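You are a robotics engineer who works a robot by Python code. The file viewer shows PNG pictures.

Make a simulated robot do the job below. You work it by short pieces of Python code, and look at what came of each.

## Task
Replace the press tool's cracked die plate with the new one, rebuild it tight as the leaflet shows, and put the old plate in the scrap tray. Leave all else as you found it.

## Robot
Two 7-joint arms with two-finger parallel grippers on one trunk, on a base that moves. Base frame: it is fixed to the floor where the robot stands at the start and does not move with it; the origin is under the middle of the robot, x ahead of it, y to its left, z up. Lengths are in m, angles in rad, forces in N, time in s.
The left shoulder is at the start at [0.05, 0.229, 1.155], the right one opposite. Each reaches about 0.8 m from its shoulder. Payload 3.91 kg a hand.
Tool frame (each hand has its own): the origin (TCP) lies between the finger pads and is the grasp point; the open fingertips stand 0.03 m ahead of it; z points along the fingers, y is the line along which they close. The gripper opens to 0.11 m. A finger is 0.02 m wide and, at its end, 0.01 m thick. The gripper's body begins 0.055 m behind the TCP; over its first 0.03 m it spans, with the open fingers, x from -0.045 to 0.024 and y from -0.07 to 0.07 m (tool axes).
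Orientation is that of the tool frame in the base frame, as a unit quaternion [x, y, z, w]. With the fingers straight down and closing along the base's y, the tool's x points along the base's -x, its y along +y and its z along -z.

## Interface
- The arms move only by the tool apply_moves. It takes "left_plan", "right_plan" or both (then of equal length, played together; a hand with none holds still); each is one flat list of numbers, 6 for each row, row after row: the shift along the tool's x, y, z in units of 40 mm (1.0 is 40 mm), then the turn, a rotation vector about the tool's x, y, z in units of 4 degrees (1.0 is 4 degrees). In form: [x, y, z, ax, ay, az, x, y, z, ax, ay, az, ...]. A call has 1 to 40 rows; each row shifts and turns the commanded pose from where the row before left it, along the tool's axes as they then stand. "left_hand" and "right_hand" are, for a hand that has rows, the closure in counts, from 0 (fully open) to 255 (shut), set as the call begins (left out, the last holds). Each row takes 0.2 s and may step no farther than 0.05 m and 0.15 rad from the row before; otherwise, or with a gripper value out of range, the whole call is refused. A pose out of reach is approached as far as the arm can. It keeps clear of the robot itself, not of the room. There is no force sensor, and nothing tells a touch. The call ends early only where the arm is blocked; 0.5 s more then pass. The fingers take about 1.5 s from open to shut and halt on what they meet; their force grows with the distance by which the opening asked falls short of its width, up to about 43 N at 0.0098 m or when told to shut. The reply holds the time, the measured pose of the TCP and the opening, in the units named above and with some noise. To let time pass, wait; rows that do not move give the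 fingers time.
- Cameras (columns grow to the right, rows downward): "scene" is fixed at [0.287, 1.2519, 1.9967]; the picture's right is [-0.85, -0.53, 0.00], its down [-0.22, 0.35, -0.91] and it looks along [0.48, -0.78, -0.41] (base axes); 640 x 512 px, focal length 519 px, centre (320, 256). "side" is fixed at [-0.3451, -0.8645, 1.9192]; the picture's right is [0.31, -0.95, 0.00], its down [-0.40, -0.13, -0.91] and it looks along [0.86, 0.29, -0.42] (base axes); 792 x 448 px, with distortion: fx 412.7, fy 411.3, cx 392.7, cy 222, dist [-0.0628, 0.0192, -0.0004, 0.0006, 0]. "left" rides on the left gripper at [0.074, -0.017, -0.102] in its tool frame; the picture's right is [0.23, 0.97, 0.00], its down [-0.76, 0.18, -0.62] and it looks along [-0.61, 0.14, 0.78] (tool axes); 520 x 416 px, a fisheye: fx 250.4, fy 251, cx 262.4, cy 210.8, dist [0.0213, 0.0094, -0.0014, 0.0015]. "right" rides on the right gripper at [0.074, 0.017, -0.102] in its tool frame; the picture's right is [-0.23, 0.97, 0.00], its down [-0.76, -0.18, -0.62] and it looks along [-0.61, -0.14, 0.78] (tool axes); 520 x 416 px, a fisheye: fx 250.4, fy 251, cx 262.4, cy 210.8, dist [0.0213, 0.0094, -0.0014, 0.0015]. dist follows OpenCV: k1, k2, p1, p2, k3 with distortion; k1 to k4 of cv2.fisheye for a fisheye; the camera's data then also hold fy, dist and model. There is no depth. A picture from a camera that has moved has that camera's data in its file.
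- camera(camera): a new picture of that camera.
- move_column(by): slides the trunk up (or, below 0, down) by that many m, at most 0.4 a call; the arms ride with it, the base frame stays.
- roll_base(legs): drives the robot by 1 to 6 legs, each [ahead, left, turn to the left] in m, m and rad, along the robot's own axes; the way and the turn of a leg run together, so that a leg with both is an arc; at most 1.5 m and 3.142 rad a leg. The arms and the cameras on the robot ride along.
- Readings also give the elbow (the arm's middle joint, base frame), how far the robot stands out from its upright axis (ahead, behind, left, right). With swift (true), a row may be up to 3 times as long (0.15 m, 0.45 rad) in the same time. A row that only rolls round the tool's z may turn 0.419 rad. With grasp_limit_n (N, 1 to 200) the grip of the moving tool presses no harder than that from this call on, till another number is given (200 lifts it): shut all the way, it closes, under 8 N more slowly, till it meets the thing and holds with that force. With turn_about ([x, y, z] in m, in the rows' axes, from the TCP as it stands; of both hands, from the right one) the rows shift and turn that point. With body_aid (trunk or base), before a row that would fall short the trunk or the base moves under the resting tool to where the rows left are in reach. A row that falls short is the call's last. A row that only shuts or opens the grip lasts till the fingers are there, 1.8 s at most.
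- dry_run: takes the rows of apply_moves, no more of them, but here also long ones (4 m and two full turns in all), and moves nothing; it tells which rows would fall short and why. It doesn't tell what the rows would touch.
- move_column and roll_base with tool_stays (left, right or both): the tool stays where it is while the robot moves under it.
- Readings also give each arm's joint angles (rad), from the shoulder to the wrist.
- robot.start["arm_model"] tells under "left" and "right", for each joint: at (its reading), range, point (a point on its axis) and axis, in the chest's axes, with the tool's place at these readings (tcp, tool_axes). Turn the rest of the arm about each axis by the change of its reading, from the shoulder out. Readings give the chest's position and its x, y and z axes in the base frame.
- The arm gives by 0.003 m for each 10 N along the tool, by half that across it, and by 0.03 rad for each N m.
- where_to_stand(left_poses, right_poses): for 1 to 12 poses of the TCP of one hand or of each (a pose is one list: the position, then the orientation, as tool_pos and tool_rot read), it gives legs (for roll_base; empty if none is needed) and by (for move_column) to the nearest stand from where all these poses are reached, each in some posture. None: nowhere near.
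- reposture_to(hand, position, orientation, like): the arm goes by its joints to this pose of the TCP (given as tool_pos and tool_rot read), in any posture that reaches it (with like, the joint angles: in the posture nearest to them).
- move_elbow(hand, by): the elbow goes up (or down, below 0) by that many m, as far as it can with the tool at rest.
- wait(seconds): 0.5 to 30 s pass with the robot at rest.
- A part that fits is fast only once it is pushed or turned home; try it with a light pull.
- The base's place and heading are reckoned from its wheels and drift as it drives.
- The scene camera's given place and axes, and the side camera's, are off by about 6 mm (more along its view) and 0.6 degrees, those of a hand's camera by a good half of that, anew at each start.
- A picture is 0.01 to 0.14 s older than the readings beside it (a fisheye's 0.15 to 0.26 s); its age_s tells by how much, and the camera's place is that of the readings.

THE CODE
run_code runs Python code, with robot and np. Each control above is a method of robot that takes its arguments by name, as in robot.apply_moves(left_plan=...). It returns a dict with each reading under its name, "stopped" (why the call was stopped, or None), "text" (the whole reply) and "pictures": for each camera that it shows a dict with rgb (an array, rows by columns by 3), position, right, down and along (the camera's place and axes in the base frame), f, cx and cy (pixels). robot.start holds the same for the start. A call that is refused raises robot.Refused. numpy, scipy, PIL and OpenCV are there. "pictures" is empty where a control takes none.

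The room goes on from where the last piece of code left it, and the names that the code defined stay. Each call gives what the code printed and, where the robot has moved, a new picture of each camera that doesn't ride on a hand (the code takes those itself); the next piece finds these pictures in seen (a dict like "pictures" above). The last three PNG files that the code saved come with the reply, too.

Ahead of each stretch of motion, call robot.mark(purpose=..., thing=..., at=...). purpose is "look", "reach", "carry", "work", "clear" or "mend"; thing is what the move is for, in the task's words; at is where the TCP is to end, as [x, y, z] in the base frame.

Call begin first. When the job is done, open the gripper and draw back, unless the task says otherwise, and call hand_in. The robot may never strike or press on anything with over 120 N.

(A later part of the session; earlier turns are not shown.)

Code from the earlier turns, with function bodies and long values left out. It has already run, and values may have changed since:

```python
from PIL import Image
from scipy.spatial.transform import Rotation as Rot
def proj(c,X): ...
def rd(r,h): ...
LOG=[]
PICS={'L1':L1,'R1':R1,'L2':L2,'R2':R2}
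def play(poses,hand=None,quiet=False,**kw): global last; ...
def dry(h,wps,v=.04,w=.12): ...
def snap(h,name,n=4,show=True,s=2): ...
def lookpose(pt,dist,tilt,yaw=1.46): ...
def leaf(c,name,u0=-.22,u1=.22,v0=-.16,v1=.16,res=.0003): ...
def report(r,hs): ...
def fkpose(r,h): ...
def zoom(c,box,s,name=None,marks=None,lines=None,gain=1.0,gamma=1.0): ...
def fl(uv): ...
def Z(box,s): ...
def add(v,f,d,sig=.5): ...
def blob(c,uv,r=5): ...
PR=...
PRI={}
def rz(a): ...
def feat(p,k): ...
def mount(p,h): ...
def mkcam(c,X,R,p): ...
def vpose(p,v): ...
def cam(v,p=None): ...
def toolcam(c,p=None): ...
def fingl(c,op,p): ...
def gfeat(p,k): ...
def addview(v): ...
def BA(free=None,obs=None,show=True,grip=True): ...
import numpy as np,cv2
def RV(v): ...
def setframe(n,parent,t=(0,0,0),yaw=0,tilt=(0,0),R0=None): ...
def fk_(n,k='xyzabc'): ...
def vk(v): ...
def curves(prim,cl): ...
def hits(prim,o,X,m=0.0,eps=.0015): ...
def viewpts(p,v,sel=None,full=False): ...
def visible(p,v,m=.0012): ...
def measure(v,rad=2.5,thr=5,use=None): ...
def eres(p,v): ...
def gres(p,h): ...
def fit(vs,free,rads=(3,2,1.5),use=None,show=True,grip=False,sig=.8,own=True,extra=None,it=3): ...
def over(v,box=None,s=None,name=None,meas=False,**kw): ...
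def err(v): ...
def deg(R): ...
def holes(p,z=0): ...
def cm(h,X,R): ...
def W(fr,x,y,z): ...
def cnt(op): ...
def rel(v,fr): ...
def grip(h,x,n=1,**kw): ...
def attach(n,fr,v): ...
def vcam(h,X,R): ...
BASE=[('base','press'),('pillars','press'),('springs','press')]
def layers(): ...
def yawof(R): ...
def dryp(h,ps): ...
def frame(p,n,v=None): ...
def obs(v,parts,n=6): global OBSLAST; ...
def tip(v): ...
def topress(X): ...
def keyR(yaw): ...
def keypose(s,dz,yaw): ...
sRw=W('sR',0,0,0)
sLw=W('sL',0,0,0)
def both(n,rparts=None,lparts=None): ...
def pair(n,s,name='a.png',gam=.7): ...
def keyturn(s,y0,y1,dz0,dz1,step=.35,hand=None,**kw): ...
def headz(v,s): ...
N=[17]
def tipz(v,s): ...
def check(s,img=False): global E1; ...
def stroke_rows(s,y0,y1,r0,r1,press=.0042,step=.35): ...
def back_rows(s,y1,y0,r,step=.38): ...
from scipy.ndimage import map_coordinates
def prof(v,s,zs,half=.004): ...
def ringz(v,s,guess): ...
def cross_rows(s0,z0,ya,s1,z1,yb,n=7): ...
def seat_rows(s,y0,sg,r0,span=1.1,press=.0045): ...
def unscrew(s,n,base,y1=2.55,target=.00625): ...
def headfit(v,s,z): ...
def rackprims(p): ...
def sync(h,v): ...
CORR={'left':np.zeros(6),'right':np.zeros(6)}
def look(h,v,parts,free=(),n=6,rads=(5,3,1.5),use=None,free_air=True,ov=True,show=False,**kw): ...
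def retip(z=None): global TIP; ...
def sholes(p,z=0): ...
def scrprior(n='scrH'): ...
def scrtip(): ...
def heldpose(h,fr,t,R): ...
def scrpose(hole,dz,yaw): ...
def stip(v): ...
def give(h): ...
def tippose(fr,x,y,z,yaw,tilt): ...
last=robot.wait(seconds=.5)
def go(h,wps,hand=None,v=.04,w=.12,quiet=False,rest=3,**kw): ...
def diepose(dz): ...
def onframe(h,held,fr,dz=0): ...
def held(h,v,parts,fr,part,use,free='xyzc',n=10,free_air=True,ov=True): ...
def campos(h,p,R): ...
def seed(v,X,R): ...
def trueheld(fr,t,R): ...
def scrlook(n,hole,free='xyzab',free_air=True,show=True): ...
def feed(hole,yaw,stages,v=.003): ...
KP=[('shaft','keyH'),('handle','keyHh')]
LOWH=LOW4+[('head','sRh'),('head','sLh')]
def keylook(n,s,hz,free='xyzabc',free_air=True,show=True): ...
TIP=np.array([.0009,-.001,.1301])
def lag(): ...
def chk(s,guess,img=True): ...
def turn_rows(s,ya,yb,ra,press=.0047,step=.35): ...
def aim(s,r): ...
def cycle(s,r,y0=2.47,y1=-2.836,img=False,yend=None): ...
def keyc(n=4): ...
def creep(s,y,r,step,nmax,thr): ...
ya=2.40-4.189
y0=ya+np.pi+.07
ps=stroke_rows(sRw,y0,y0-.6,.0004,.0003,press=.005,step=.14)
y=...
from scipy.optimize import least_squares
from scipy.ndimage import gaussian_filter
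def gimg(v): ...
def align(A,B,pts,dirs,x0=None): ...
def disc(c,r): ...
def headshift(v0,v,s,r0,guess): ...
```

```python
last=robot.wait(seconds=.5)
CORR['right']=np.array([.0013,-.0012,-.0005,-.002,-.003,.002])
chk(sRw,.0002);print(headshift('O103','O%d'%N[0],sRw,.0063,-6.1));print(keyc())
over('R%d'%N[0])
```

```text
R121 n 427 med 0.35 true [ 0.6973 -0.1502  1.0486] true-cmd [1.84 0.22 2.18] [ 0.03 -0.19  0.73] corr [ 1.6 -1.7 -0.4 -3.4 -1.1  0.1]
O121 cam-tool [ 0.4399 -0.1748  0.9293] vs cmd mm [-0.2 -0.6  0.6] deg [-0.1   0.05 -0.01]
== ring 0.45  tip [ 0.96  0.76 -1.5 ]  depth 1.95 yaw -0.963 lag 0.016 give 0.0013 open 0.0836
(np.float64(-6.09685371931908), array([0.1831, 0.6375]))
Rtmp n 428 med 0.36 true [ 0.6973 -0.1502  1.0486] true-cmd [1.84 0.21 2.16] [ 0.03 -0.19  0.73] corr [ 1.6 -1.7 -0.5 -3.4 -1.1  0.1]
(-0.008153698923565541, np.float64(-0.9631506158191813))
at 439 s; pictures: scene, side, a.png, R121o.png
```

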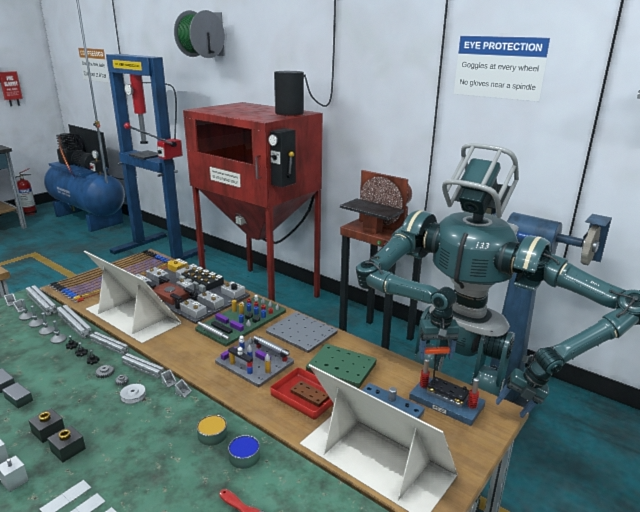

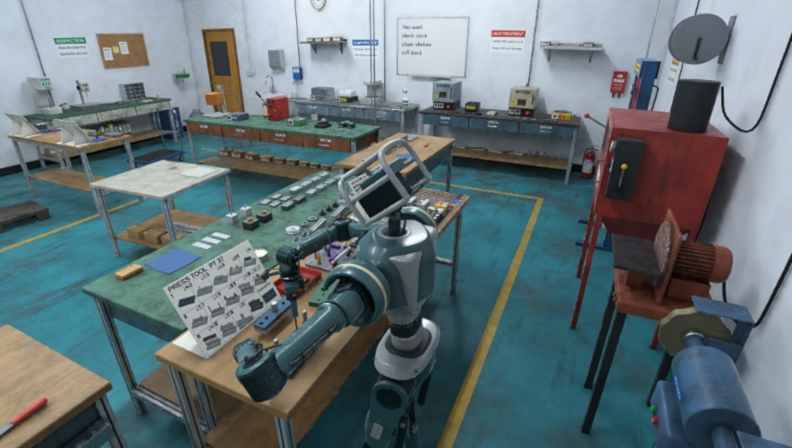

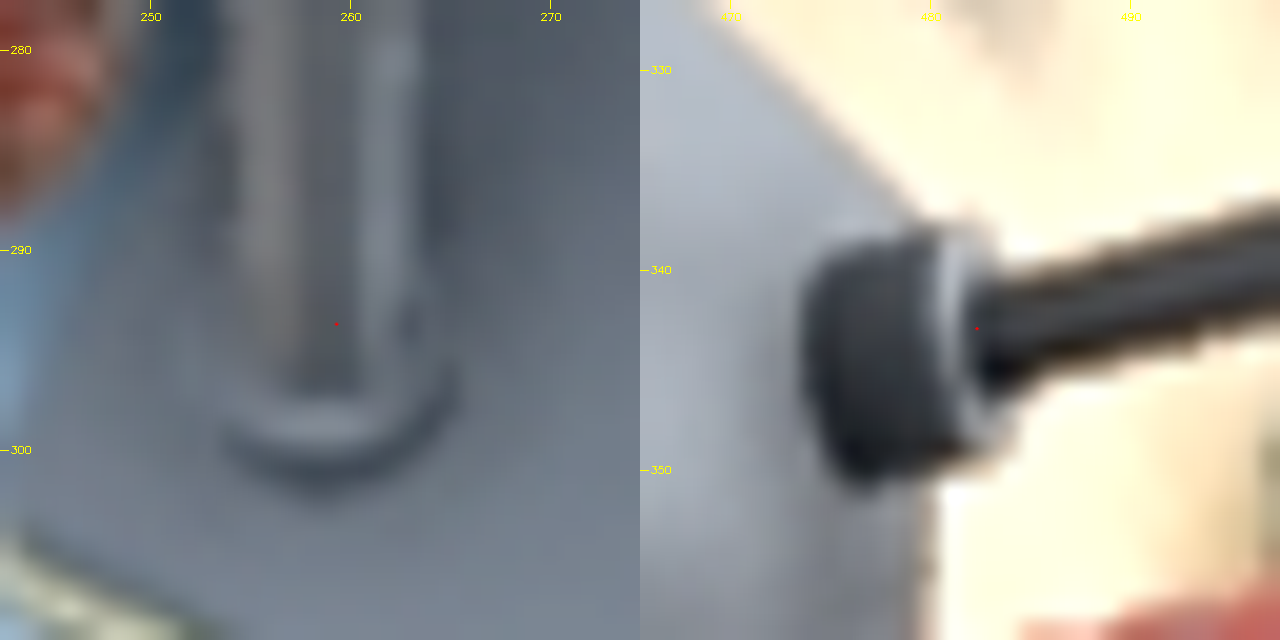

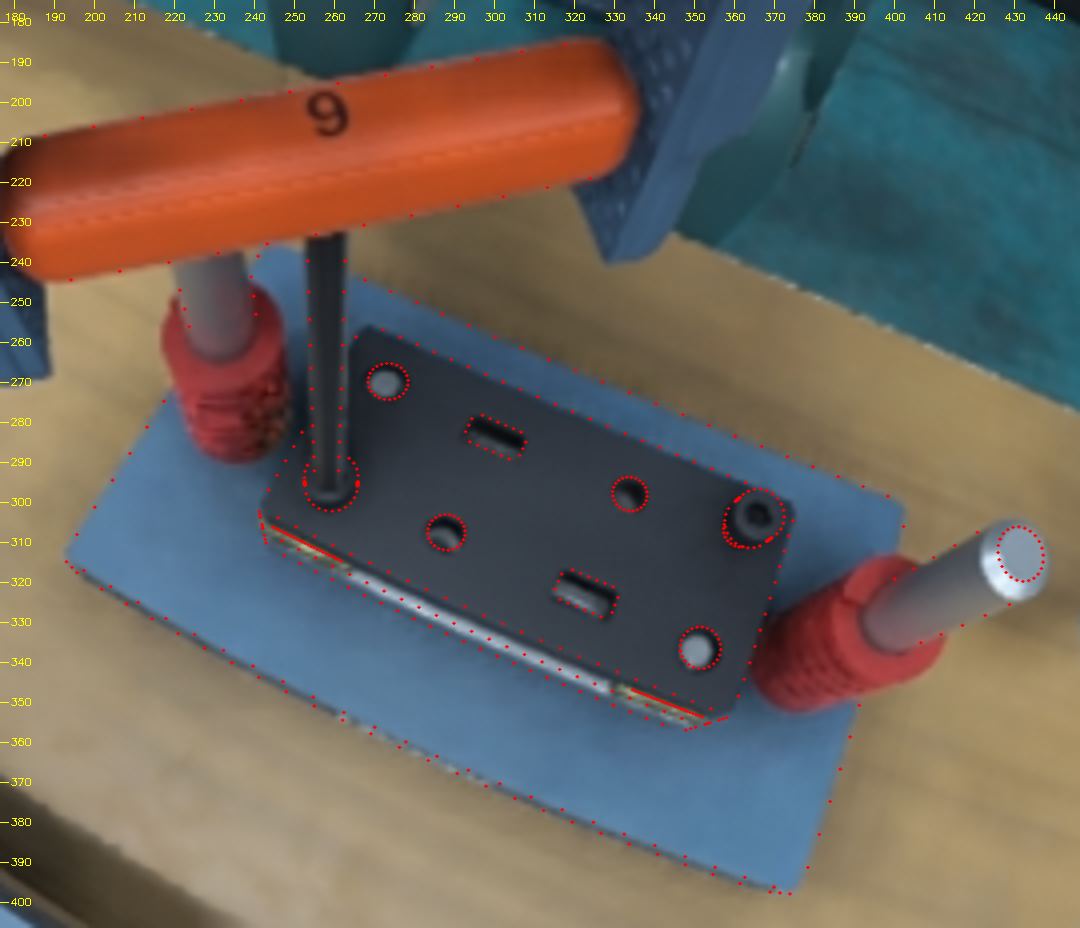

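```python
y=creep(sRw,y,-.0003,.1,10,.035)
last=robot.wait(seconds=.5)
chk(sRw,.0002);print(headshift('O103','O%d'%N[0],sRw,.0063,-6.1));print(keyc())
```

```text
y -1.077 lag 0.017 give 0.0018 open 0.0836 t 439.5
y -1.177 lag 0.011 give 0.0018 open 0.0836 t 440.0
y -1.277 lag 0.013 give 0.0018 open 0.0836 t 440.6
y -1.377 lag 0.013 give 0.0018 open 0.0836 t 441.3
y -1.477 lag 0.021 give 0.0018 open 0.0836 t 441.8
y -1.577 lag 0.016 give 0.0017 open 0.0836 t 442.3
y -1.677 lag 0.019 give 0.0017 open 0.0836 t 442.9
y -1.777 lag 0.015 give 0.0017 open 0.0836 t 443.5
y -1.877 lag 0.021 give 0.0017 open 0.0836 t 444.0
y -1.977 lag 0.021 give 0.0017 open 0.0836 t 444.5
R122 n 386 med 0.44 true [ 0.6968 -0.1501  1.0485] true-cmd [1.27 0.27 2.53] [-0.3  -0.32  1.06] corr [ 1.9 -0.9 -1.2 -5.1 -1.4  3.5]
O122 cam-tool [ 0.44   -0.1748  0.9293] vs cmd mm [-0.1 -0.6  0.6] deg [-0.1   0.06 -0.01]
== ring 0.48  tip [ 0.71  0.07 -1.65]  depth 2.13 yaw -1.958 lag 0.018 give 0.0017 open 0.0836
(np.float64(-6.061222853869086), array([0.3122, 0.9244]))
Rtmp n 388 med 0.44 true [ 0.6968 -0.1501  1.0484] true-cmd [1.27 0.27 2.52] [-0.3  -0.32  1.06] corr [ 1.9 -0.9 -1.2 -5.1 -1.3  3.5]
(-0.0043181323734009175, np.float64(-1.9574532864451673))
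at 445 s; pictures: scene, side, a.png
```

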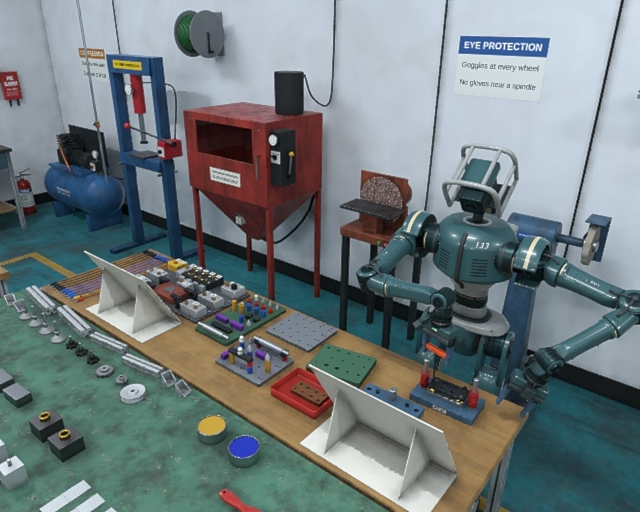

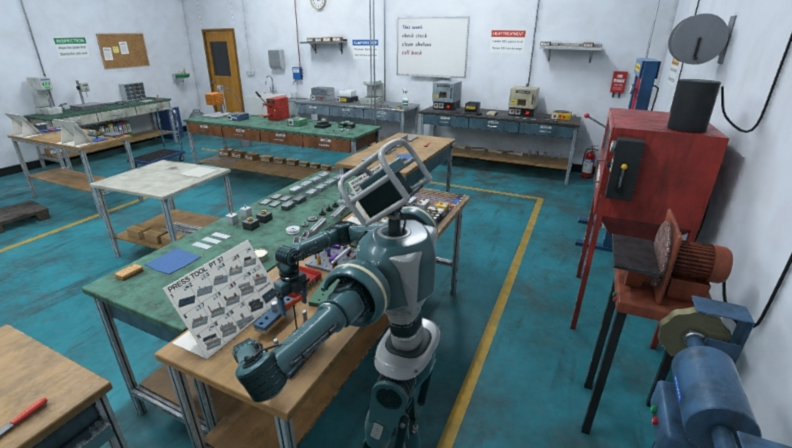

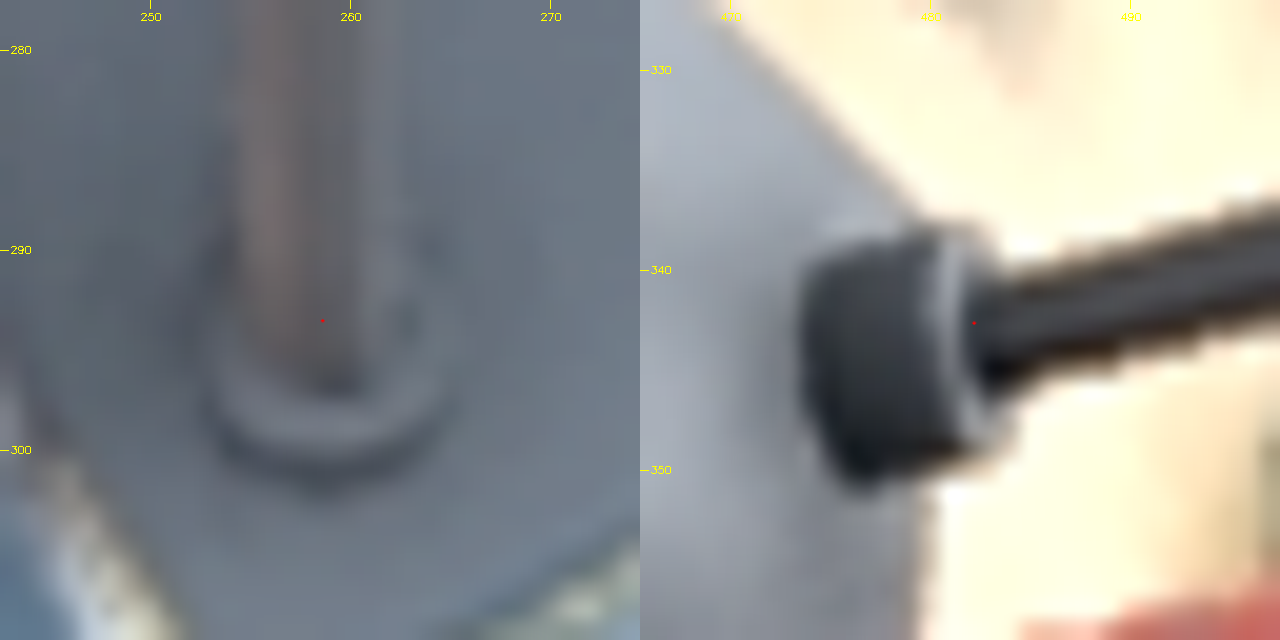

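```python
c=cam('O103')
P={'baseFL':W('press',-.1094,-.0596,0),'baseBL':W('press',-.1094,.0596,0),'baseBR':W('press',.1094,.0596,0),'pillarTop':W('press',-.0851,0,.11),'stripL':W('press',-.0188,-.0139,.0375),'stripR':W('press',.0486,-.0158,.0375),'stripRc':W('press',.0615,-.0287,.03),'stripLc':W('press',-.0615,-.0287,.03),'dieLc':W('press',-.0615,-.0287,.004),'dieRc':W('press',.0615,-.0287,.004),'scrL':sLw+[0,0,.005],'label':W('press',0,-.0596,-.012)}
P={k:proj(c,np.array([p]))[0] for k,p in P.items()}
P['topunit']=fl(np.array([478.,290.]));P['bg1']=fl(np.array([470.,245.]));P['finger']=fl(np.array([322.,265.]))
A=gimg('O103')
for v in('O110','O116','O118','O119','O121','O122'):
    B=gimg(v);print(v,{k:tuple(np.round(align(A,B,disc(np.ravel(u),8),np.eye(2)),2).tolist()) for k,u in P.items()})
Image.fromarray(np.hstack([zoom(PICS[v],(290,230,520,416),4,gamma=.8) for v in('O103','O122')])).save('a.png')
```

```text
O110 {'baseFL': (0.01, 0.07), 'baseBL': (-0.1, -0.04), 'baseBR': (0.2, 0.11), 'pillarTop': (0.09, 0.01), 'stripL': (0.1, 0.07), 'stripR': (0.04, 0.07), 'stripRc': (0.23, 0.05), 'stripLc': (0.02, -0.05), 'dieLc': (0.16, 0.04), 'dieRc': (-0.02, 0.23), 'scrL': (0.08, 0.16), 'label': (-0.03, 0.12), 'topunit': (0.05, 0.03), 'bg1': (0.13, 0.1), 'finger': (-0.03, -0.0)}
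O116 {'baseFL': (-0.12, 0.23), 'baseBL': (-0.12, -0.05), 'baseBR': (0.34, 0.74), 'pillarTop': (0.08, 0.11), 'stripL': (0.07, 0.2), 'stripR': (0.01, 0.19), 'stripRc': (0.13, 0.1), 'stripLc': (-0.06, 0.23), 'dieLc': (0.08, 0.22), 'dieRc': (0.17, 0.44), 'scrL': (0.05, 0.23), 'label': (-0.11, 0.28), 'topunit': (-0.01, 0.12), 'bg1': (0.08, 0.15), 'finger': (0.0, 0.01)}
O118 {'baseFL': (-0.33, 0.54), 'baseBL': (-0.28, 0.11), 'baseBR': (0.31, 1.07), 'pillarTop': (-0.02, 0.4), 'stripL': (-0.04, 0.44), 'stripR': (-0.03, 0.51), 'stripRc': (-0.17, 0.52), 'stripLc': (-0.36, 0.64), 'dieLc': (-0.11, 0.63), 'dieRc': (-0.18, 0.85), 'scrL': (-0.1, 0.64), 'label': (-0.52, 0.5), 'topunit': (0.03, 0.32), 'bg1': (0.12, 0.45), 'finger': (-0.01, 0.0)}
O119 {'baseFL': (-0.19, 0.19), 'baseBL': (-0.12, -0.16), 'baseBR': (0.32, 0.86), 'pillarTop': (-0.01, 0.15), 'stripL': (-0.02, 0.06), 'stripR': (-0.04, 0.16), 'stripRc': (-0.05, 0.13), 'stripLc': (-0.14, 0.02), 'dieLc': (-0.0, 0.18), 'dieRc': (-0.28, 0.41), 'scrL': (-0.04, 0.16), 'label': (-0.24, 0.25), 'topunit': (-0.03, 0.11), 'bg1': (0.02, 0.09), 'finger': (-0.01, -0.0)}
O121 {'baseFL': (-0.18, 0.36), 'baseBL': (-0.12, -0.05), 'baseBR': (0.56, 1.17), 'pillarTop': (0.14, 0.18), 'stripL': (0.16, 0.61), 'stripR': (0.09, 0.69), 'stripRc': (0.01, 0.57), 'stripLc': (0.08, 0.48), 'dieLc': (0.11, 0.36), 'dieRc': (-0.39, 0.49), 'scrL': (0.06, 0.35), 'label': (-0.24, 0.35), 'topunit': (0.1, 0.17), 'bg1': (0.19, 0.21), 'finger': (-0.02, -0.0)}
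O122 {'baseFL': (-0.04, 0.4), 'baseBL': (-0.28, 0.12), 'baseBR': (0.75, 1.41), 'pillarTop': (0.16, 0.22), 'stripL': (0.28, 0.93), 'stripR': (0.23, 0.87), 'stripRc': (0.26, 0.98), 'stripLc': (0.06, 0.87), 'dieLc': (0.19, 0.38), 'dieRc': (-0.18, 0.55), 'scrL': (0.11, 0.31), 'label': (-0.18, 0.37), 'topunit': (0.13, 0.19), 'bg1': (0.2, 0.25), 'finger': (-0.02, -0.0)}
at 445 s; pictures: a.png
```

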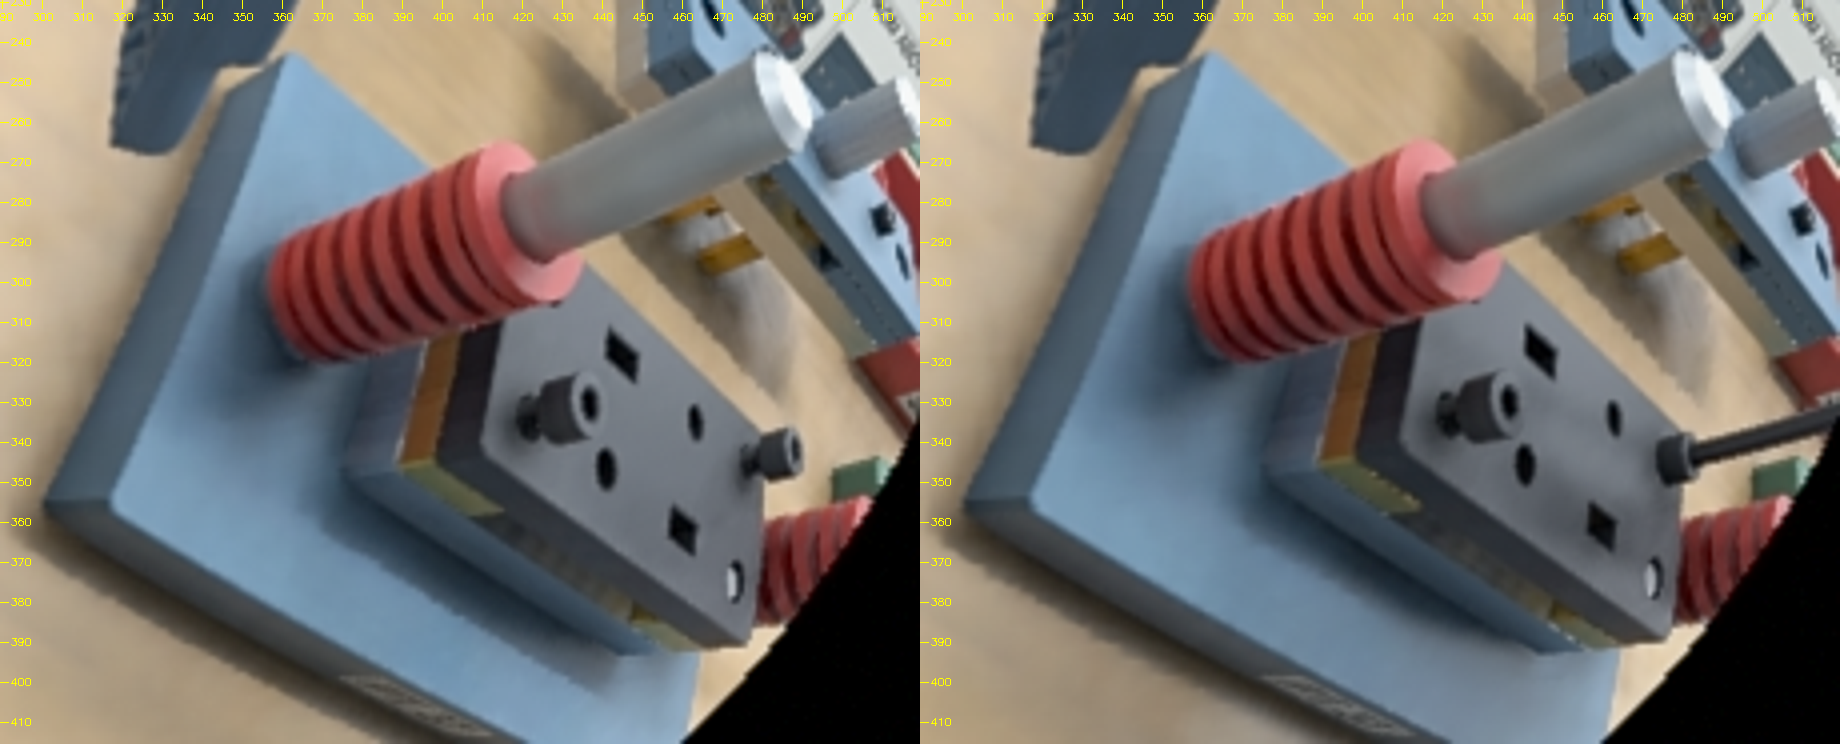

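```python
prev=None
for i,(cmd,r) in enumerate(LOG):
    if 0.082<r['right_opening']<0.085 and r['time']<200:
        p,R=rd(r,'right');l=Rot.from_matrix(R@cmd['right'][1].T).as_rotvec()[2]
        print(i,r['time'],np.round(p,4),'yaw %.3f lag %.3f give %.4f'%(yawof(cmd['right'][1]),l,p[2]-cmd['right'][0][2]))
print([(k,PICS[k]['rd']['time']) for k in PICS if k[0]=='R' and 'rd' in PICS[k] and PICS[k]['rd']['time']<200])
```

```text
18 48.2 [ 1.1179 -0.0976  0.985 ] yaw 0.065 lag 0.003 give 0.0010
19 49.4 [ 1.1185 -0.0988  1.0151] yaw 0.065 lag 0.003 give -0.0009
20 54.5 [ 0.6969 -0.1522  1.0623] yaw -2.953 lag 0.002 give -0.0018
21 56.1 [ 0.6953 -0.1521  1.0543] yaw -2.428 lag -0.000 give -0.0007
22 57.6 [ 0.6977 -0.1497  1.0506] yaw -2.421 lag 0.003 give 0.0040
23 58.1 [ 0.6978 -0.15    1.0506] yaw -2.421 lag 0.003 give 0.0015
24 60.3 [ 0.6954 -0.1499  1.0475] yaw -1.374 lag 0.006 give -0.0016
25 61.1 [ 0.6954 -0.1501  1.0475] yaw -1.094 lag 0.000 give 0.0009
26 62.9 [ 0.6961 -0.1511  1.0491] yaw 0.505 lag 0.007 give 0.0020
27 64.5 [ 0.6965 -0.1507  1.0495] yaw 2.455 lag 0.001 give 0.0016
28 68.4 [ 0.6953 -0.1498  1.0539] yaw -2.851 lag 0.006 give -0.0012
29 72.6 [ 0.6956 -0.1507  1.0497] yaw 2.455 lag -0.001 give -0.0000
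30 80.3 [ 0.696  -0.1492  1.0498] yaw 2.455 lag 0.003 give -0.0004
31 88.0 [ 0.6962 -0.1503  1.0521] yaw 2.455 lag 0.001 give 0.0009
32 95.6 [ 0.6965 -0.1509  1.0554] yaw 2.455 lag -0.003 give 0.0026
33 103.1 [ 0.6972 -0.151   1.0558] yaw 2.455 lag -0.005 give 0.0020
34 110.7 [ 0.696  -0.1513  1.0568] yaw 2.455 lag -0.008 give 0.0022
35 114.7 [ 0.6973 -0.1506  1.0624] yaw -2.851 lag -0.002 give 0.0021
36 119.0 [ 0.6961 -0.1503  1.0531] yaw 2.443 lag -0.007 give 0.0016
37 123.8 [ 0.5967 -0.1726  1.0542] yaw -3.027 lag -0.001 give 0.0025
38 128.9 [ 0.5969 -0.1718  1.0489] yaw 2.542 lag -0.008 give 0.0038
39 136.7 [ 0.5969 -0.1715  1.0502] yaw 2.542 lag -0.001 give 0.0044
40 144.4 [ 0.5962 -0.1721  1.0511] yaw 2.542 lag -0.006 give 0.0042
41 152.1 [ 0.5963 -0.1725  1.0532] yaw 2.542 lag -0.008 give 0.0052
42 159.7 [ 0.5972 -0.1731  1.0535] yaw 2.542 lag -0.003 give 0.0045
43 167.2 [ 0.5963 -0.1726  1.055 ] yaw 2.542 lag -0.008 give 0.0050
44 172.3 [ 0.5959 -0.1725  1.0577] yaw 2.330 lag -0.010 give 0.0074
45 176.9 [ 1.1205 -0.104   1.0127] yaw 0.076 lag -0.006 give 0.0055
46 177.9 [ 1.1193 -0.0998  1.0062] yaw 0.067 lag 0.003 give -0.0001
47 179.0 [ 1.1204 -0.0991  1.0001] yaw 0.066 lag -0.006 give -0.0004
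48 180.1 [ 1.1196 -0.0982  0.9848] yaw 0.066 lag -0.002 give -0.0002
[('R8', 46.2), ('R9', 48.2), ('R10', 49.4), ('R11', 54.5), ('R12', 56.1), ('R13', 57.6), ('R14', 60.3), ('R15', 62.9), ('R16', 64.5), ('R17', 68.4), ('R18', 72.6), ('R19', 80.3), ('R20', 88.0), ('R21', 95.6), ('R22', 103.1), ('R23', 110.7), ('R24', 114.7), ('R25', 119.0), ('R26', 123.8), ('R27', 128.9), ('R28', 136.7), ('R29', 144.4), ('R30', 152.1), ('R31', 159.7), ('R32', 167.2), ('R33', 172.3), ('R34', 176.9), ('R35', 177.9), ('R36', 180.1), ('R37', 185.3), ('R38', 186.5), ('R39', 187.2), ('R40', 189.6), ('R41', 192.5), ('R42', 194.9), ('R43', 195.7)]
at 445 s; pictures: none, as the robot has not moved
```

```python
Os=[k for k in PICS if k[0]=='O' and k[1:].isdigit() and int(k[1:])<45];print(Os)
v0=Os[0]
for v in Os:
    try:
        g=max(0,ringz(v,sRw,.003 if 18<=int(v[1:])<=21 else (.0005 if int(v[1:])<18 else .006)))
        print(v,'R %.2f'%headshift(v0,v,sRw,0,g)[0],'ring %.2f'%g)
    except Exception as e: print(v,e)
ims=[]
for v in (v0,'O118','O122'):
    c=cam(v);uv=np.mgrid[-14:14:.05,-14:14:.05]
    # rectified side view of the right screw: horizontal axis t, vertical z
    d=c['position']-sRw;d/=np.linalg.norm(d);t=np.cross([0,0,1],d);t/=np.linalg.norm(t);u=np.cross(d,t)
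    Pw=sRw+[0,0,-.004]+uv[1].reshape(-1,1)*1e-3*t-uv[0].reshape(-1,1)*1e-3*u
    q=proj(c,Pw);im=np.stack([map_coordinates(PICS[v]['rgb'][...,k].astype(float),[q[:,1],q[:,0]],order=3) for k in range(3)],-1).reshape(560,560,3)
    ims.append((np.clip(im/255*1.5,0,1)**.7*255).astype(np.uint8))
im=np.hstack(ims);im[::40,::3]=[255,0,0];Image.fromarray(im).save('a.png')
```

```text
['O12', 'O13', 'O14', 'O15', 'O16', 'O17', 'O18', 'O19', 'O20', 'O21', 'O22', 'O23', 'O24', 'O25', 'O26', 'O27', 'O28', 'O29', 'O30', 'O31', 'O32', 'O33', 'O38', 'O40']
O12 R 0.00 ring 0.13
O13 R -0.00 ring 0.23
O14 R -0.08 ring 0.25
O15 R 0.37 ring 0.71
O16 R 0.71 ring 1.06
O17 R 0.86 ring 1.00
O18 R 1.62 ring 2.05
O19 R 2.89 ring 3.19
O20 R 4.03 ring 4.19
O21 R 4.98 ring 5.22
O22 R 5.82 ring 6.05
O23 R 6.30 ring 6.32
O24 R 6.19 ring 6.42
O25 R 6.34 ring 6.47
O26 R 6.10 ring 6.46
O27 R 5.98 ring 6.47
O28 R 6.12 ring 6.45
O29 R 6.08 ring 6.50
O30 R 6.10 ring 6.47
O31 R 6.04 ring 6.49
O32 R 6.01 ring 6.48
O33 R 5.91 ring 6.48
O38 R 6.28 ring 6.62
O40 R 7.35 ring 5.98
at 445 s; pictures: a.png
```

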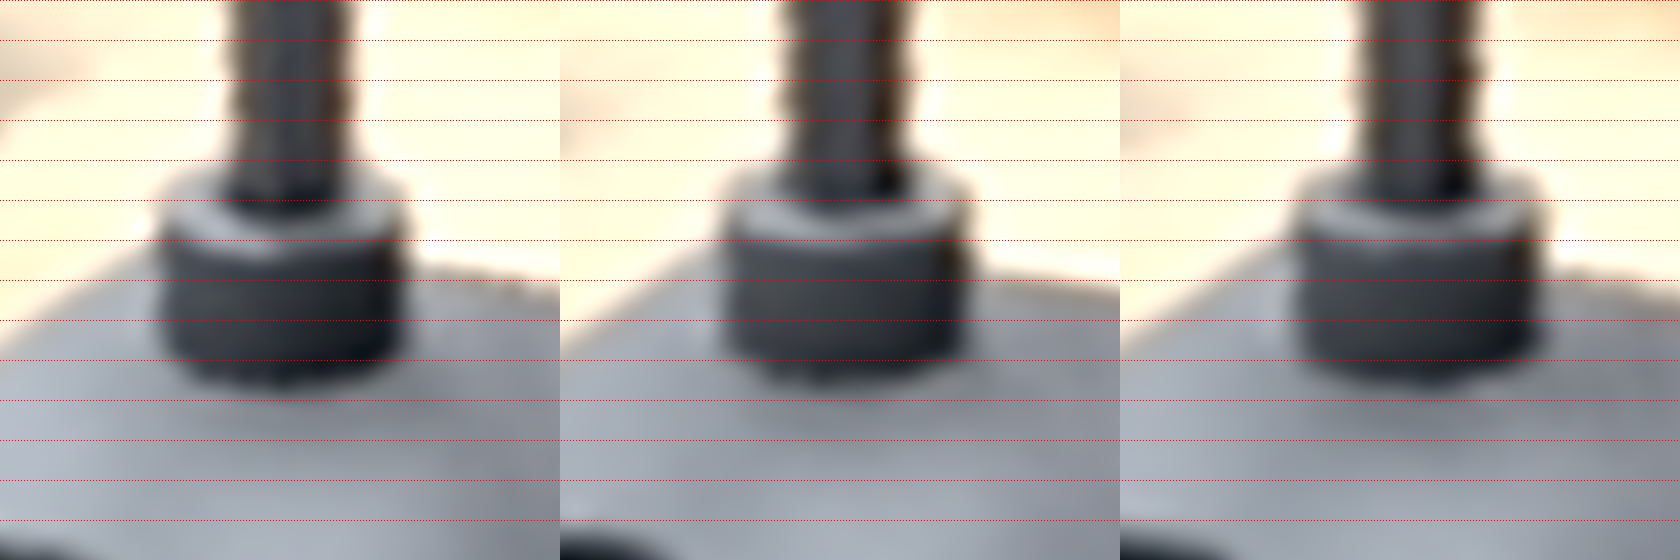

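```python
def headshift2(v0,v,s,r0,guess):
    A,B=gimg(v0),gimg(v);c=cam(v0)
    ctr=[fl(np.array([478.,290.])),fl(np.array([495.,310.])),fl(np.array([486.,372.])),proj(c,np.array([W('press',-.0851,0,.11)]))[0]] if s is sRw else [proj(c,np.array([W('press',-.0851,0,.06)]))[0],proj(c,np.array([W('press',-.0615,-.0287,.004)]))[0],fl(np.array([478.,290.])),proj(c,np.array([W('press',-.0851,0,.11)]))[0]]
    gs=np.array([align(A,B,disc(np.ravel(u),7),np.eye(2)) for u in ctr]);g=np.median(gs,0)
    d=c['position']-s;d[2]=0;d/=np.linalg.norm(d);t=np.array([-d[1],d[0],0])
    Bs=map_coordinates(B,np.mgrid[0:B.shape[0],0:B.shape[1]]+g[::-1,None,None],order=3)
    out=[]
    for zr in((-.003,.0009),(-.0095,-.005)):
        P=np.array([s+[0,0,r0+z]+PR['hr']*(np.cos(a)*d+np.sin(a)*t) for a in np.linspace(-.9,.9,15) for z in np.linspace(*zr,12)])
        uv=proj(c,P);dz=(proj(c,P+[0,0,.001])-uv).mean(0);dt=(proj(c,P+.001*t)-uv).mean(0)
        out.append(align(A,Bs,uv,dz[None],np.array([guess]))[0])
    return np.round(out,2),g.round(2),gs.std(0).round(2)
for v,gs in(('O112',2.9),('O114',1.9),('O116',.9),('O117',.9),('O118',0),('O119',0),('O120',0),('O121',0),('O122',0)):
    print(v,*headshift2('O119',v,sRw,.0003,gs))
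# hand height from base and pillars only
for v in ('R114','R116','R118','R119','R121','R122','R14','R15','R16','R18'):
    keep=[PR[k] for k in vk(v)];fit([v],[],rads=(2,1.5),use=['base','pillars'],show=False)
    X,R=vpose(PR,v);T=TIP if int(v[1:])>100 else np.array([.0001,-.0008,.1314]);print(v,((X+R@T-sRw)*1e3).round(2),'yaw %.2f'%yawof(R))
```

```text
O112 [3.05 0.57] [0.17 0.02] [0.11 0.1 ]
O114 [1.97 0.63] [0.08 0.04] [0.04 0.09]
O116 [0.87 0.44] [ 0.02 -0.01] [0.07 0.08]
O117 [0.83 0.53] [ 0.03 -0.08] [0.01 0.03]
O118 [0.01 0.  ] [-0.02  0.16] [0.05 0.12]
O119 [0. 0.] [0. 0.] [0. 0.]
O120 [-0.13 -0.08] [0.09 0.02] [0.04 0.04]
O121 [-0.2  -0.09] [0.14 0.03] [0.05 0.05]
O122 [-0.2  -0.13] [0.18 0.08] [0.04 0.02]
R114 [ 0.72 -0.22 -0.84] yaw -2.83
R116 [ 0.78 -0.13 -1.68] yaw -2.84
R118 [ 0.59  0.2  -3.61] yaw -1.78
R119 [1.22 0.7  1.37] yaw 1.42
R121 [ 0.8   0.61 -2.15] yaw -0.96
R122 [ 0.37  0.34 -1.6 ] yaw -1.96
R14 [ 0.48  0.8  -4.11] yaw -1.38
R15 [-1.94  0.36 -2.05] yaw 0.51
R16 [-0.6  -1.04 -2.56] yaw 2.45
R18 [-0.57  0.73 -1.15] yaw 2.45
at 445 s; pictures: none, as the robot has not moved
```

```python
z0=rd(last,'right')[0][2]
play({'right':[keypose(sRw,-.0068,y),keypose(sRw,-.0083,y)]+[keypose(sRw,-.0083,y)]*2},quiet=True)
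print('dz',rd(last,'right')[0][2]-z0,'lag',lag())
def tipnow(s,tag='Rtmp'):
    look('right',tag,LOWH+KP,use=['base','pillars'],n=10,ov=False,free_air=False,rads=(4,3,1.5))
    X,R=vpose(PR,tag);print('   tip',tipz(tag,s).round(2),'yaw %.3f'%yawof(R))
tipnow(sRw,'R123')
```

```text
dz 0.0 lag 0.016453601278980295
R123 n 107 med 0.22 true [ 0.6966 -0.1496  1.0485] true-cmd [1.06 0.78 5.6 ] [-0.4  -0.27  0.99] corr [ 1.5 -0.6 -1.1 -6.1 -1.4  2.8]
   tip [ 0.37  0.33 -1.58] yaw -1.959
at 446 s; pictures: scene, side
```

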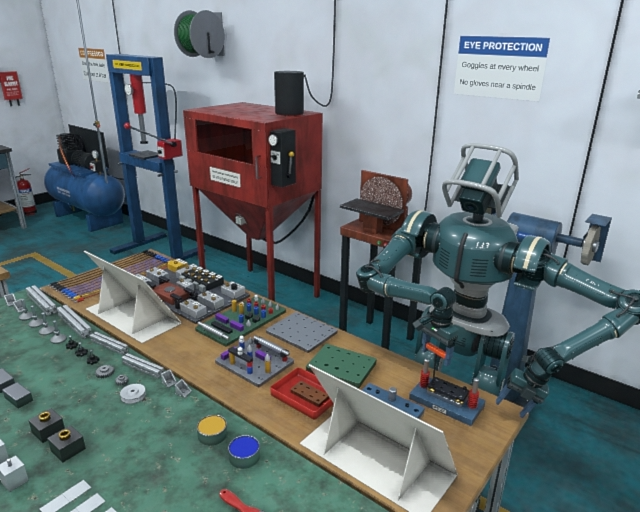

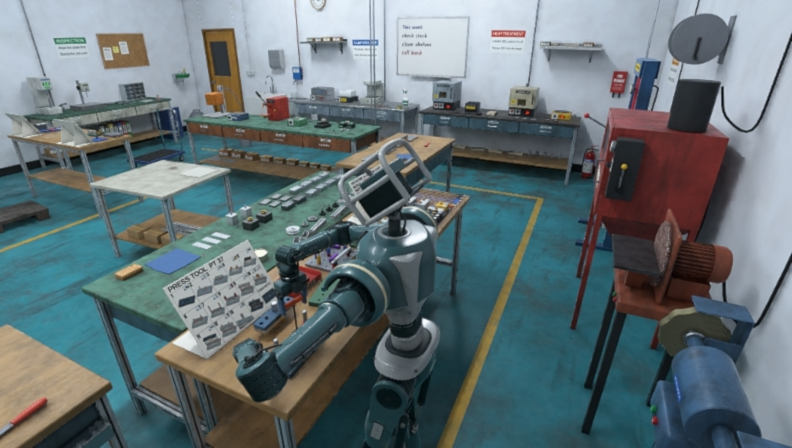

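```python
for v in ('R13','R14','R15','R16','R18','R106','R107','R108','R110','R112','R114','R116','R118','R119','R121','R122','R123'):
    c=PICS[v];T=TIP if int(v[1:])>100 else np.array([.0001,-.0008,.1314])
    out=[]
    for X,R in (vpose(PR,v),c['tp'],rd(c['rd'],'right'),fkpose(c['rd'],'right')): out.append(((X+R@T-sRw)*1e3).round(1))
    print(v,'yaw %.2f'%yawof(R),*out,c['rd']['chest position'][2])
Image.fromarray(np.hstack([zoom(PICS[v],(238,274,278,314),14,gamma=.7,gain=1.6) for v in('R118','R122','R123')])).save('a.png')
```

```text
R13 yaw -2.42 [0.9 0.1 0.5] [-1.3  1.2  1.4] [ 1.6  1.7 -0.8] [ 0.3  2.2 -1.2] 1.2779
R14 yaw -1.37 [ 0.5  0.8 -4.1] [-0.2  2.3 -3.1] [-0.8  2.4 -3.9] [ 0.2  1.5 -2.4] 1.2797
R15 yaw 0.51 [-1.9  0.4 -2. ] [-2.5  1.9 -1.6] [-1.6  1.4 -2.3] [-0.2  1.1 -2.5] 1.2797
R16 yaw 2.46 [-0.6 -1.  -2.6] [-2.  -0.6 -1.7] [-0.5  0.3 -1.9] [ 0.1 -0.2 -2.1] 1.2797
R18 yaw 2.46 [-0.6  0.7 -1.1] [-0.9  1.4 -1. ] [-1.5  0.  -1.7] [-1.2 -0.3 -1.5] 1.2781
R106 yaw 2.40 [ 0.5 -0.6  8.5] [-0.7  0.7  8.9] [0.  0.4 6.6] [-0.2  0.6  7.9] 1.2759
R107 yaw 1.30 [-0.4 -0.2  1.6] [-2.4 -0.   3.7] [-2.  -0.2  2.8] [-1.4  0.9  3.1] 1.2759
R108 yaw -2.84 [ 1.  -0.1  2.6] [-0.6  2.1  3.4] [-0.8  0.8  0.5] [-0.1  0.9  0.7] 1.2738
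R110 yaw -2.84 [ 0.9 -0.2  1.1] [-1.   1.3  1.4] [-1.1  0.3  0.5] [1.2 0.9 1.4] 1.2788
R112 yaw -2.83 [ 1.  -0.2  0.4] [-0.6  1.1  0.7] [ 0.9 -0.2 -0.9] [-1.7 -0.5 -0.4] 1.2757
R114 yaw -2.83 [ 0.7 -0.2 -0.8] [-1.1  0.7 -0.5] [-0.3  1.  -1.4] [-2.3 -0.8 -1.2] 1.2761
R116 yaw -2.84 [ 0.8 -0.1 -1.7] [-0.9  2.  -1.4] [-0.6  0.4 -3. ] [-1.9  1.4 -2.5] 1.2771
R118 yaw -1.79 [ 0.6  0.2 -3.6] [-1.4  2.1 -1.2] [-0.4  2.  -3. ] [-0.   0.5 -4.4] 1.274
R119 yaw 1.42 [1.2 0.7 1.4] [-0.2  1.3  2.9] [-0.2  0.9  1.8] [0.6 1.  1.2] 1.274
R121 yaw -0.96 [ 0.8  0.6 -2.1] [-0.8  2.9 -1.1] [-0.8  1.9 -2.4] [-0.2  0.1 -3.2] 1.2777
R122 yaw -1.96 [ 0.4  0.3 -1.6] [-1.3  1.7 -0.5] [-0.5  1.2 -2.5] [-0.7 -0.4 -2.7] 1.2777
R123 yaw -1.96 [ 0.4  0.3 -1.6] [-1.3  1.7 -0.5] [-0.   1.2 -2.5] [-0.6 -0.3 -2.6] 1.2778
at 446 s; pictures: a.png
```

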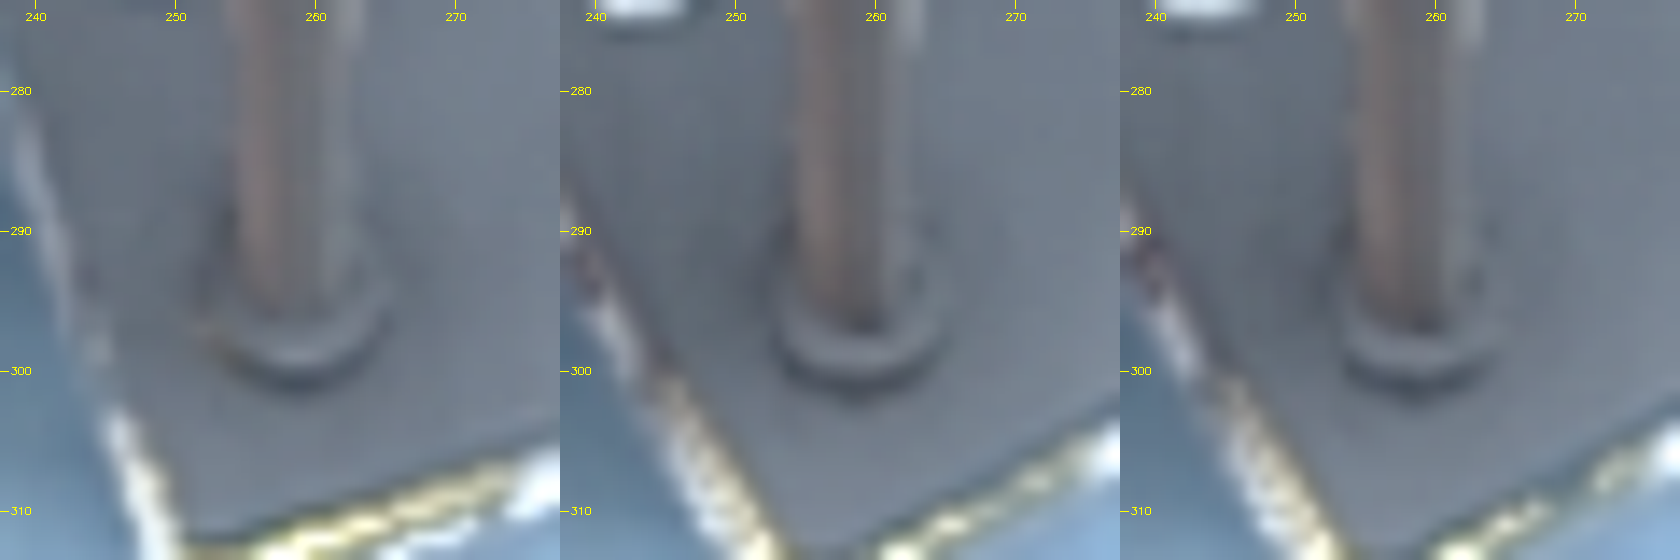

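```python
y+=.04
play({'right':[keypose(sRw,-.0083,y)]*4},quiet=True)
print('z',rd(last,'right')[0][2],'lag',lag())
tipnow(sRw,'R124')
A,B=gimg('R123'),gimg('R124')
for u in ((259,203),(190,225),(325,205),(258,299),(330,320),(200,330)):
    print(u,align(A,B,disc(fl(np.array(u,float)).ravel(),9),np.eye(2)).round(2))
```

```text
z 1.0476 lag 0.0053058159870324586
R124 n 108 med 0.20 true [ 0.6963 -0.15    1.048 ] true-cmd [0.79 0.42 5.11] [-0.31 -0.38  0.27] corr [ 0.8 -0.8 -0.3 -4.9 -0.9  0.3]
   tip [ 0.35  0.18 -2.07] yaw -1.931
(259, 203) [-0.01  0.  ]
(190, 225) [-0.08 -0.17]
(325, 205) [ 0.04 -0.07]
(258, 299) [ 0.05 -0.05]
(330, 320) [ 0.31 -2.24]
(200, 330) [0.38 1.28]
at 447 s; pictures: scene, side
```

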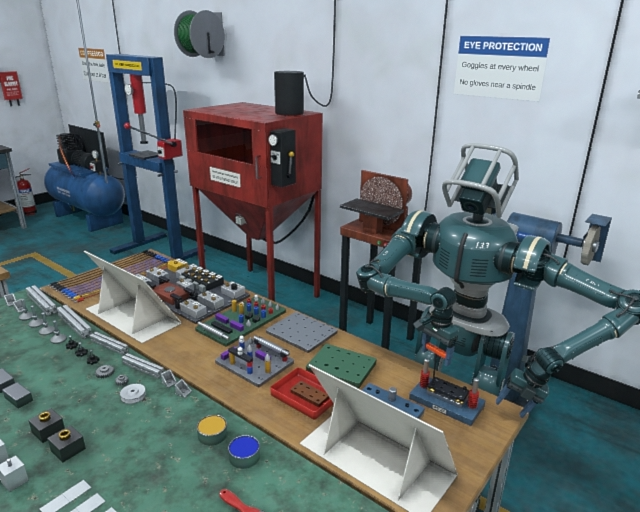

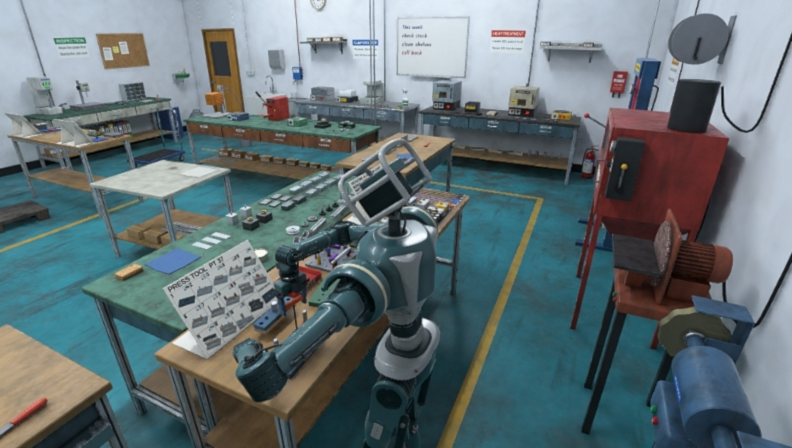

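```python
def stripfit(vs,show=False):
    setframe('stN','press',(0,0,.0375));old={}
    for v in vs: old[v]=PICS[v]['parts'];PICS[v]['parts']=BASE+[('olddie','old'),('strip','stN')]+[p for p in old[v] if p[0] in('head','shaft','handle')]
    fit(vs,fk_('stN','xyzc'),rads=(2,1.5),use=['base','pillars','strip'],show=False)
    print(vs,[round(PR[k]*1e3,2) for k in fk_('stN')])
    if show:
        for v in vs[:2]: over(v)
    for v in vs: PICS[v]['parts']=old[v]
stripfit(['R14','R15','R16','O14'])
stripfit(['R105','R107','R108','O107'])
stripfit(['R117','R118','R119','O119'])
stripfit(['R121','O121'])
stripfit(['R124','O122','R122'],show=True)
```

```text
['R14', 'R15', 'R16', 'O14'] [-0.13, 0.04, 36.88, 0.0, 0.0, 3.77]
['R105', 'R107', 'R108', 'O107'] [-0.23, 0.16, 37.0, 0.0, 0.0, -1.3]
['R117', 'R118', 'R119', 'O119'] [-0.19, 0.31, 36.81, 0.0, 0.0, -1.01]
['R121', 'O121'] [-0.17, 0.3, 36.97, 0.0, 0.0, 0.47]
['R124', 'O122', 'R122'] [-0.66, 0.69, 37.08, 0.0, 0.0, 3.73]
at 447 s; pictures: R124o.png, O122o.png
```

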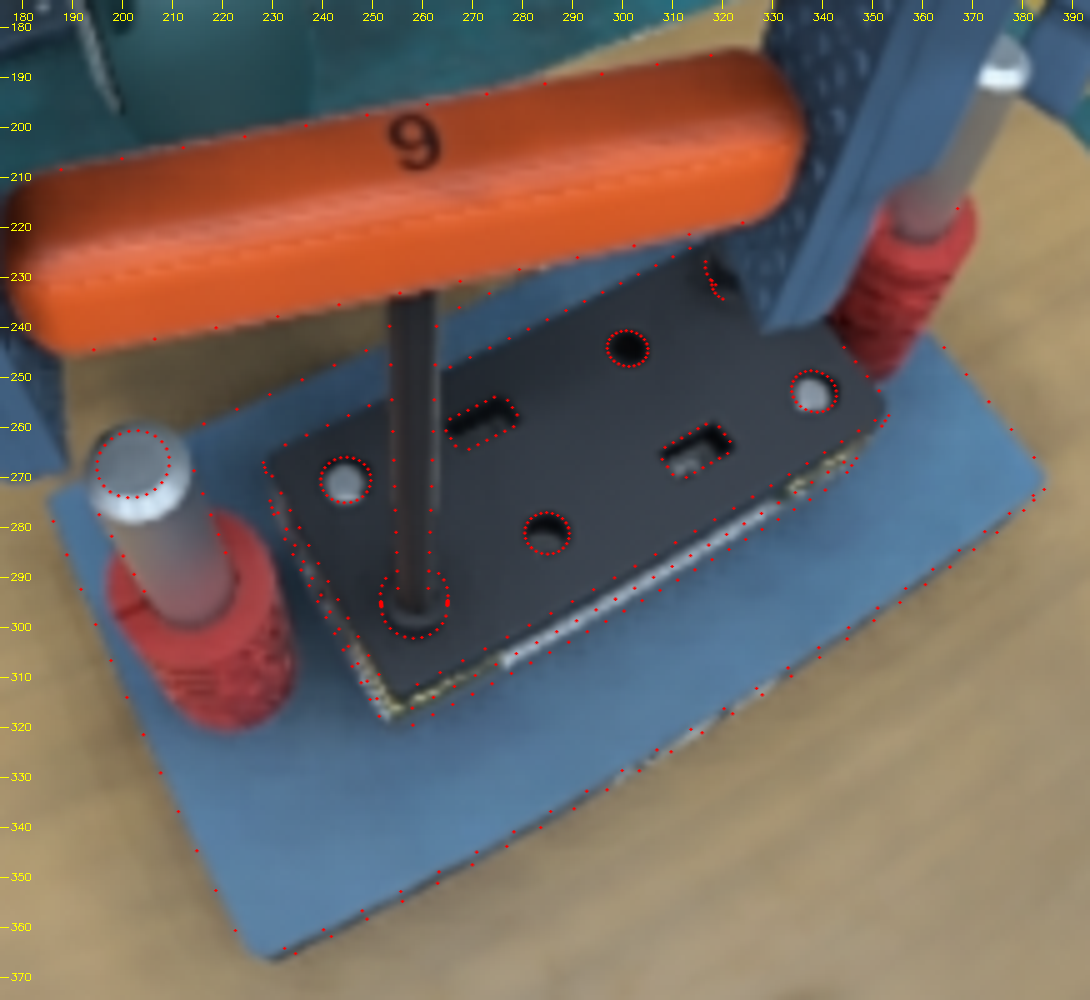

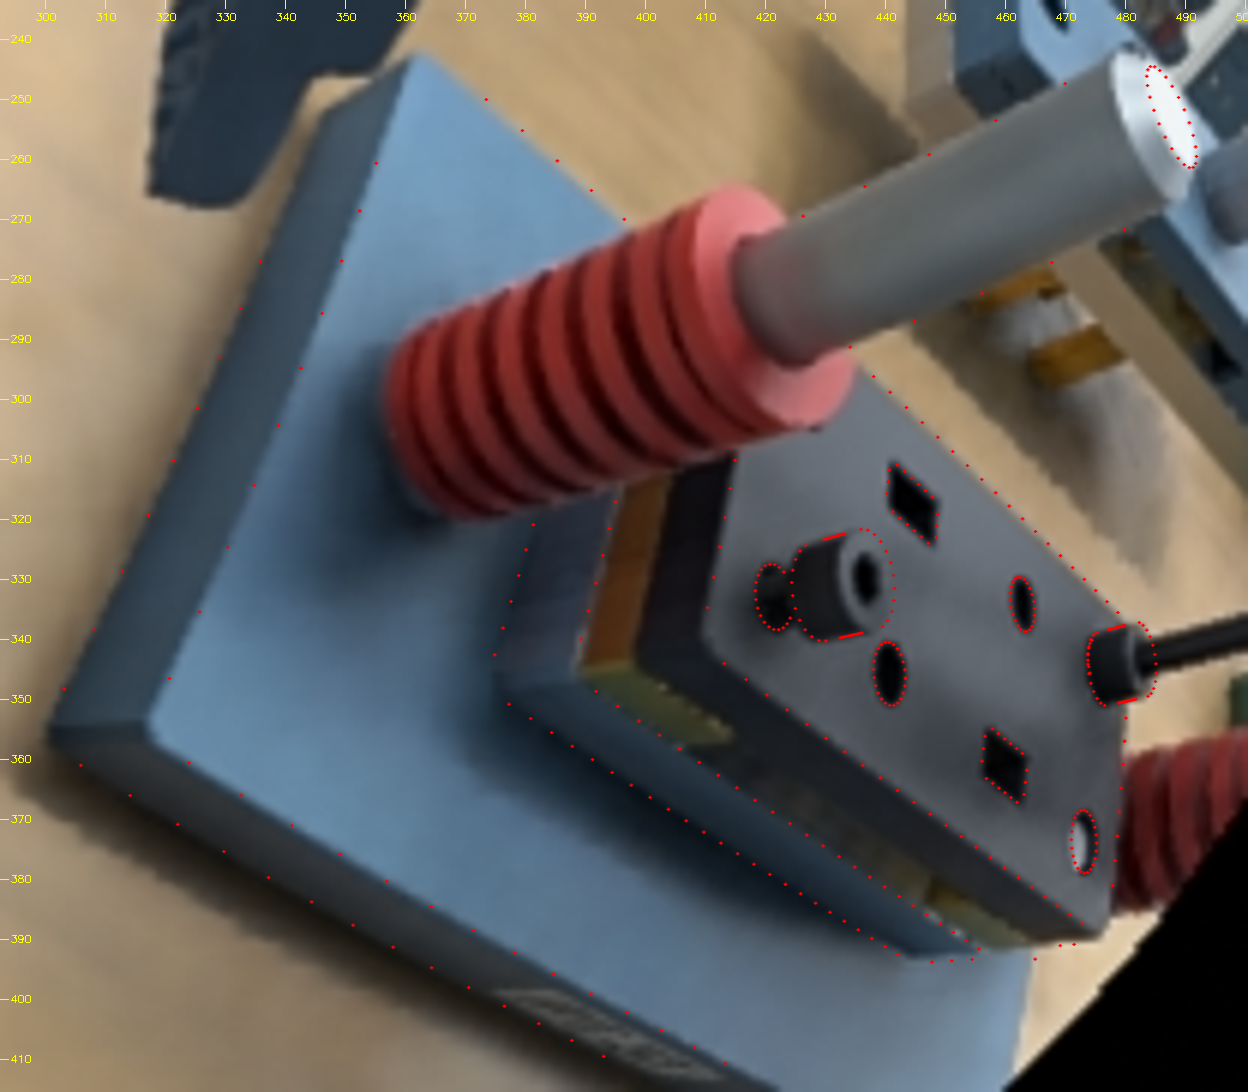

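```python
for i in range(8):
    y-=.125;play({'right':[keypose(sRw,-.0083,y)]},quiet=True)
    l=lag();print('y %.3f lag %.3f z %.4f fkz %.4f open %.4f'%(y,l,rd(last,'right')[0][2],fkpose(last,'right')[0][2],last['right_opening']))
    if l>.035 or last['stopped']: break
last=robot.wait(seconds=.5)
tipnow(sRw,'R125');obs('O125',LOWH,10);print(headshift2('O119','O125',sRw,.0003,0),lag())
stripfit(['R125','O125'])
```

```text
y -2.062 lag 0.020 z 1.0475 fkz 1.0471 open 0.0836
y -2.187 lag 0.043 z 1.0475 fkz 1.0479 open 0.0836
R125 n 105 med 0.17 true [ 0.6967 -0.1504  1.0485] true-cmd [1.17 0.03 5.6 ] [-0.13 -0.21  1.36] corr [ 0.9  0.1 -0.9 -2.9 -2.9  4. ]
   tip [ 0.34  0.2  -1.58] yaw -2.162
O125 cam-tool [ 0.4394 -0.174   0.9297] vs cmd mm [-0.8  0.3  1. ] deg [-0.01  0.12  0.08]
(array([-0.3 , -0.07]), array([0.34, 0.24]), array([0.21, 0.19])) 0.02080709721126455
['R125', 'O125'] [-0.77, 0.64, 37.03, 0.0, 0.0, -1.05]
at 448 s; pictures: scene, side
```

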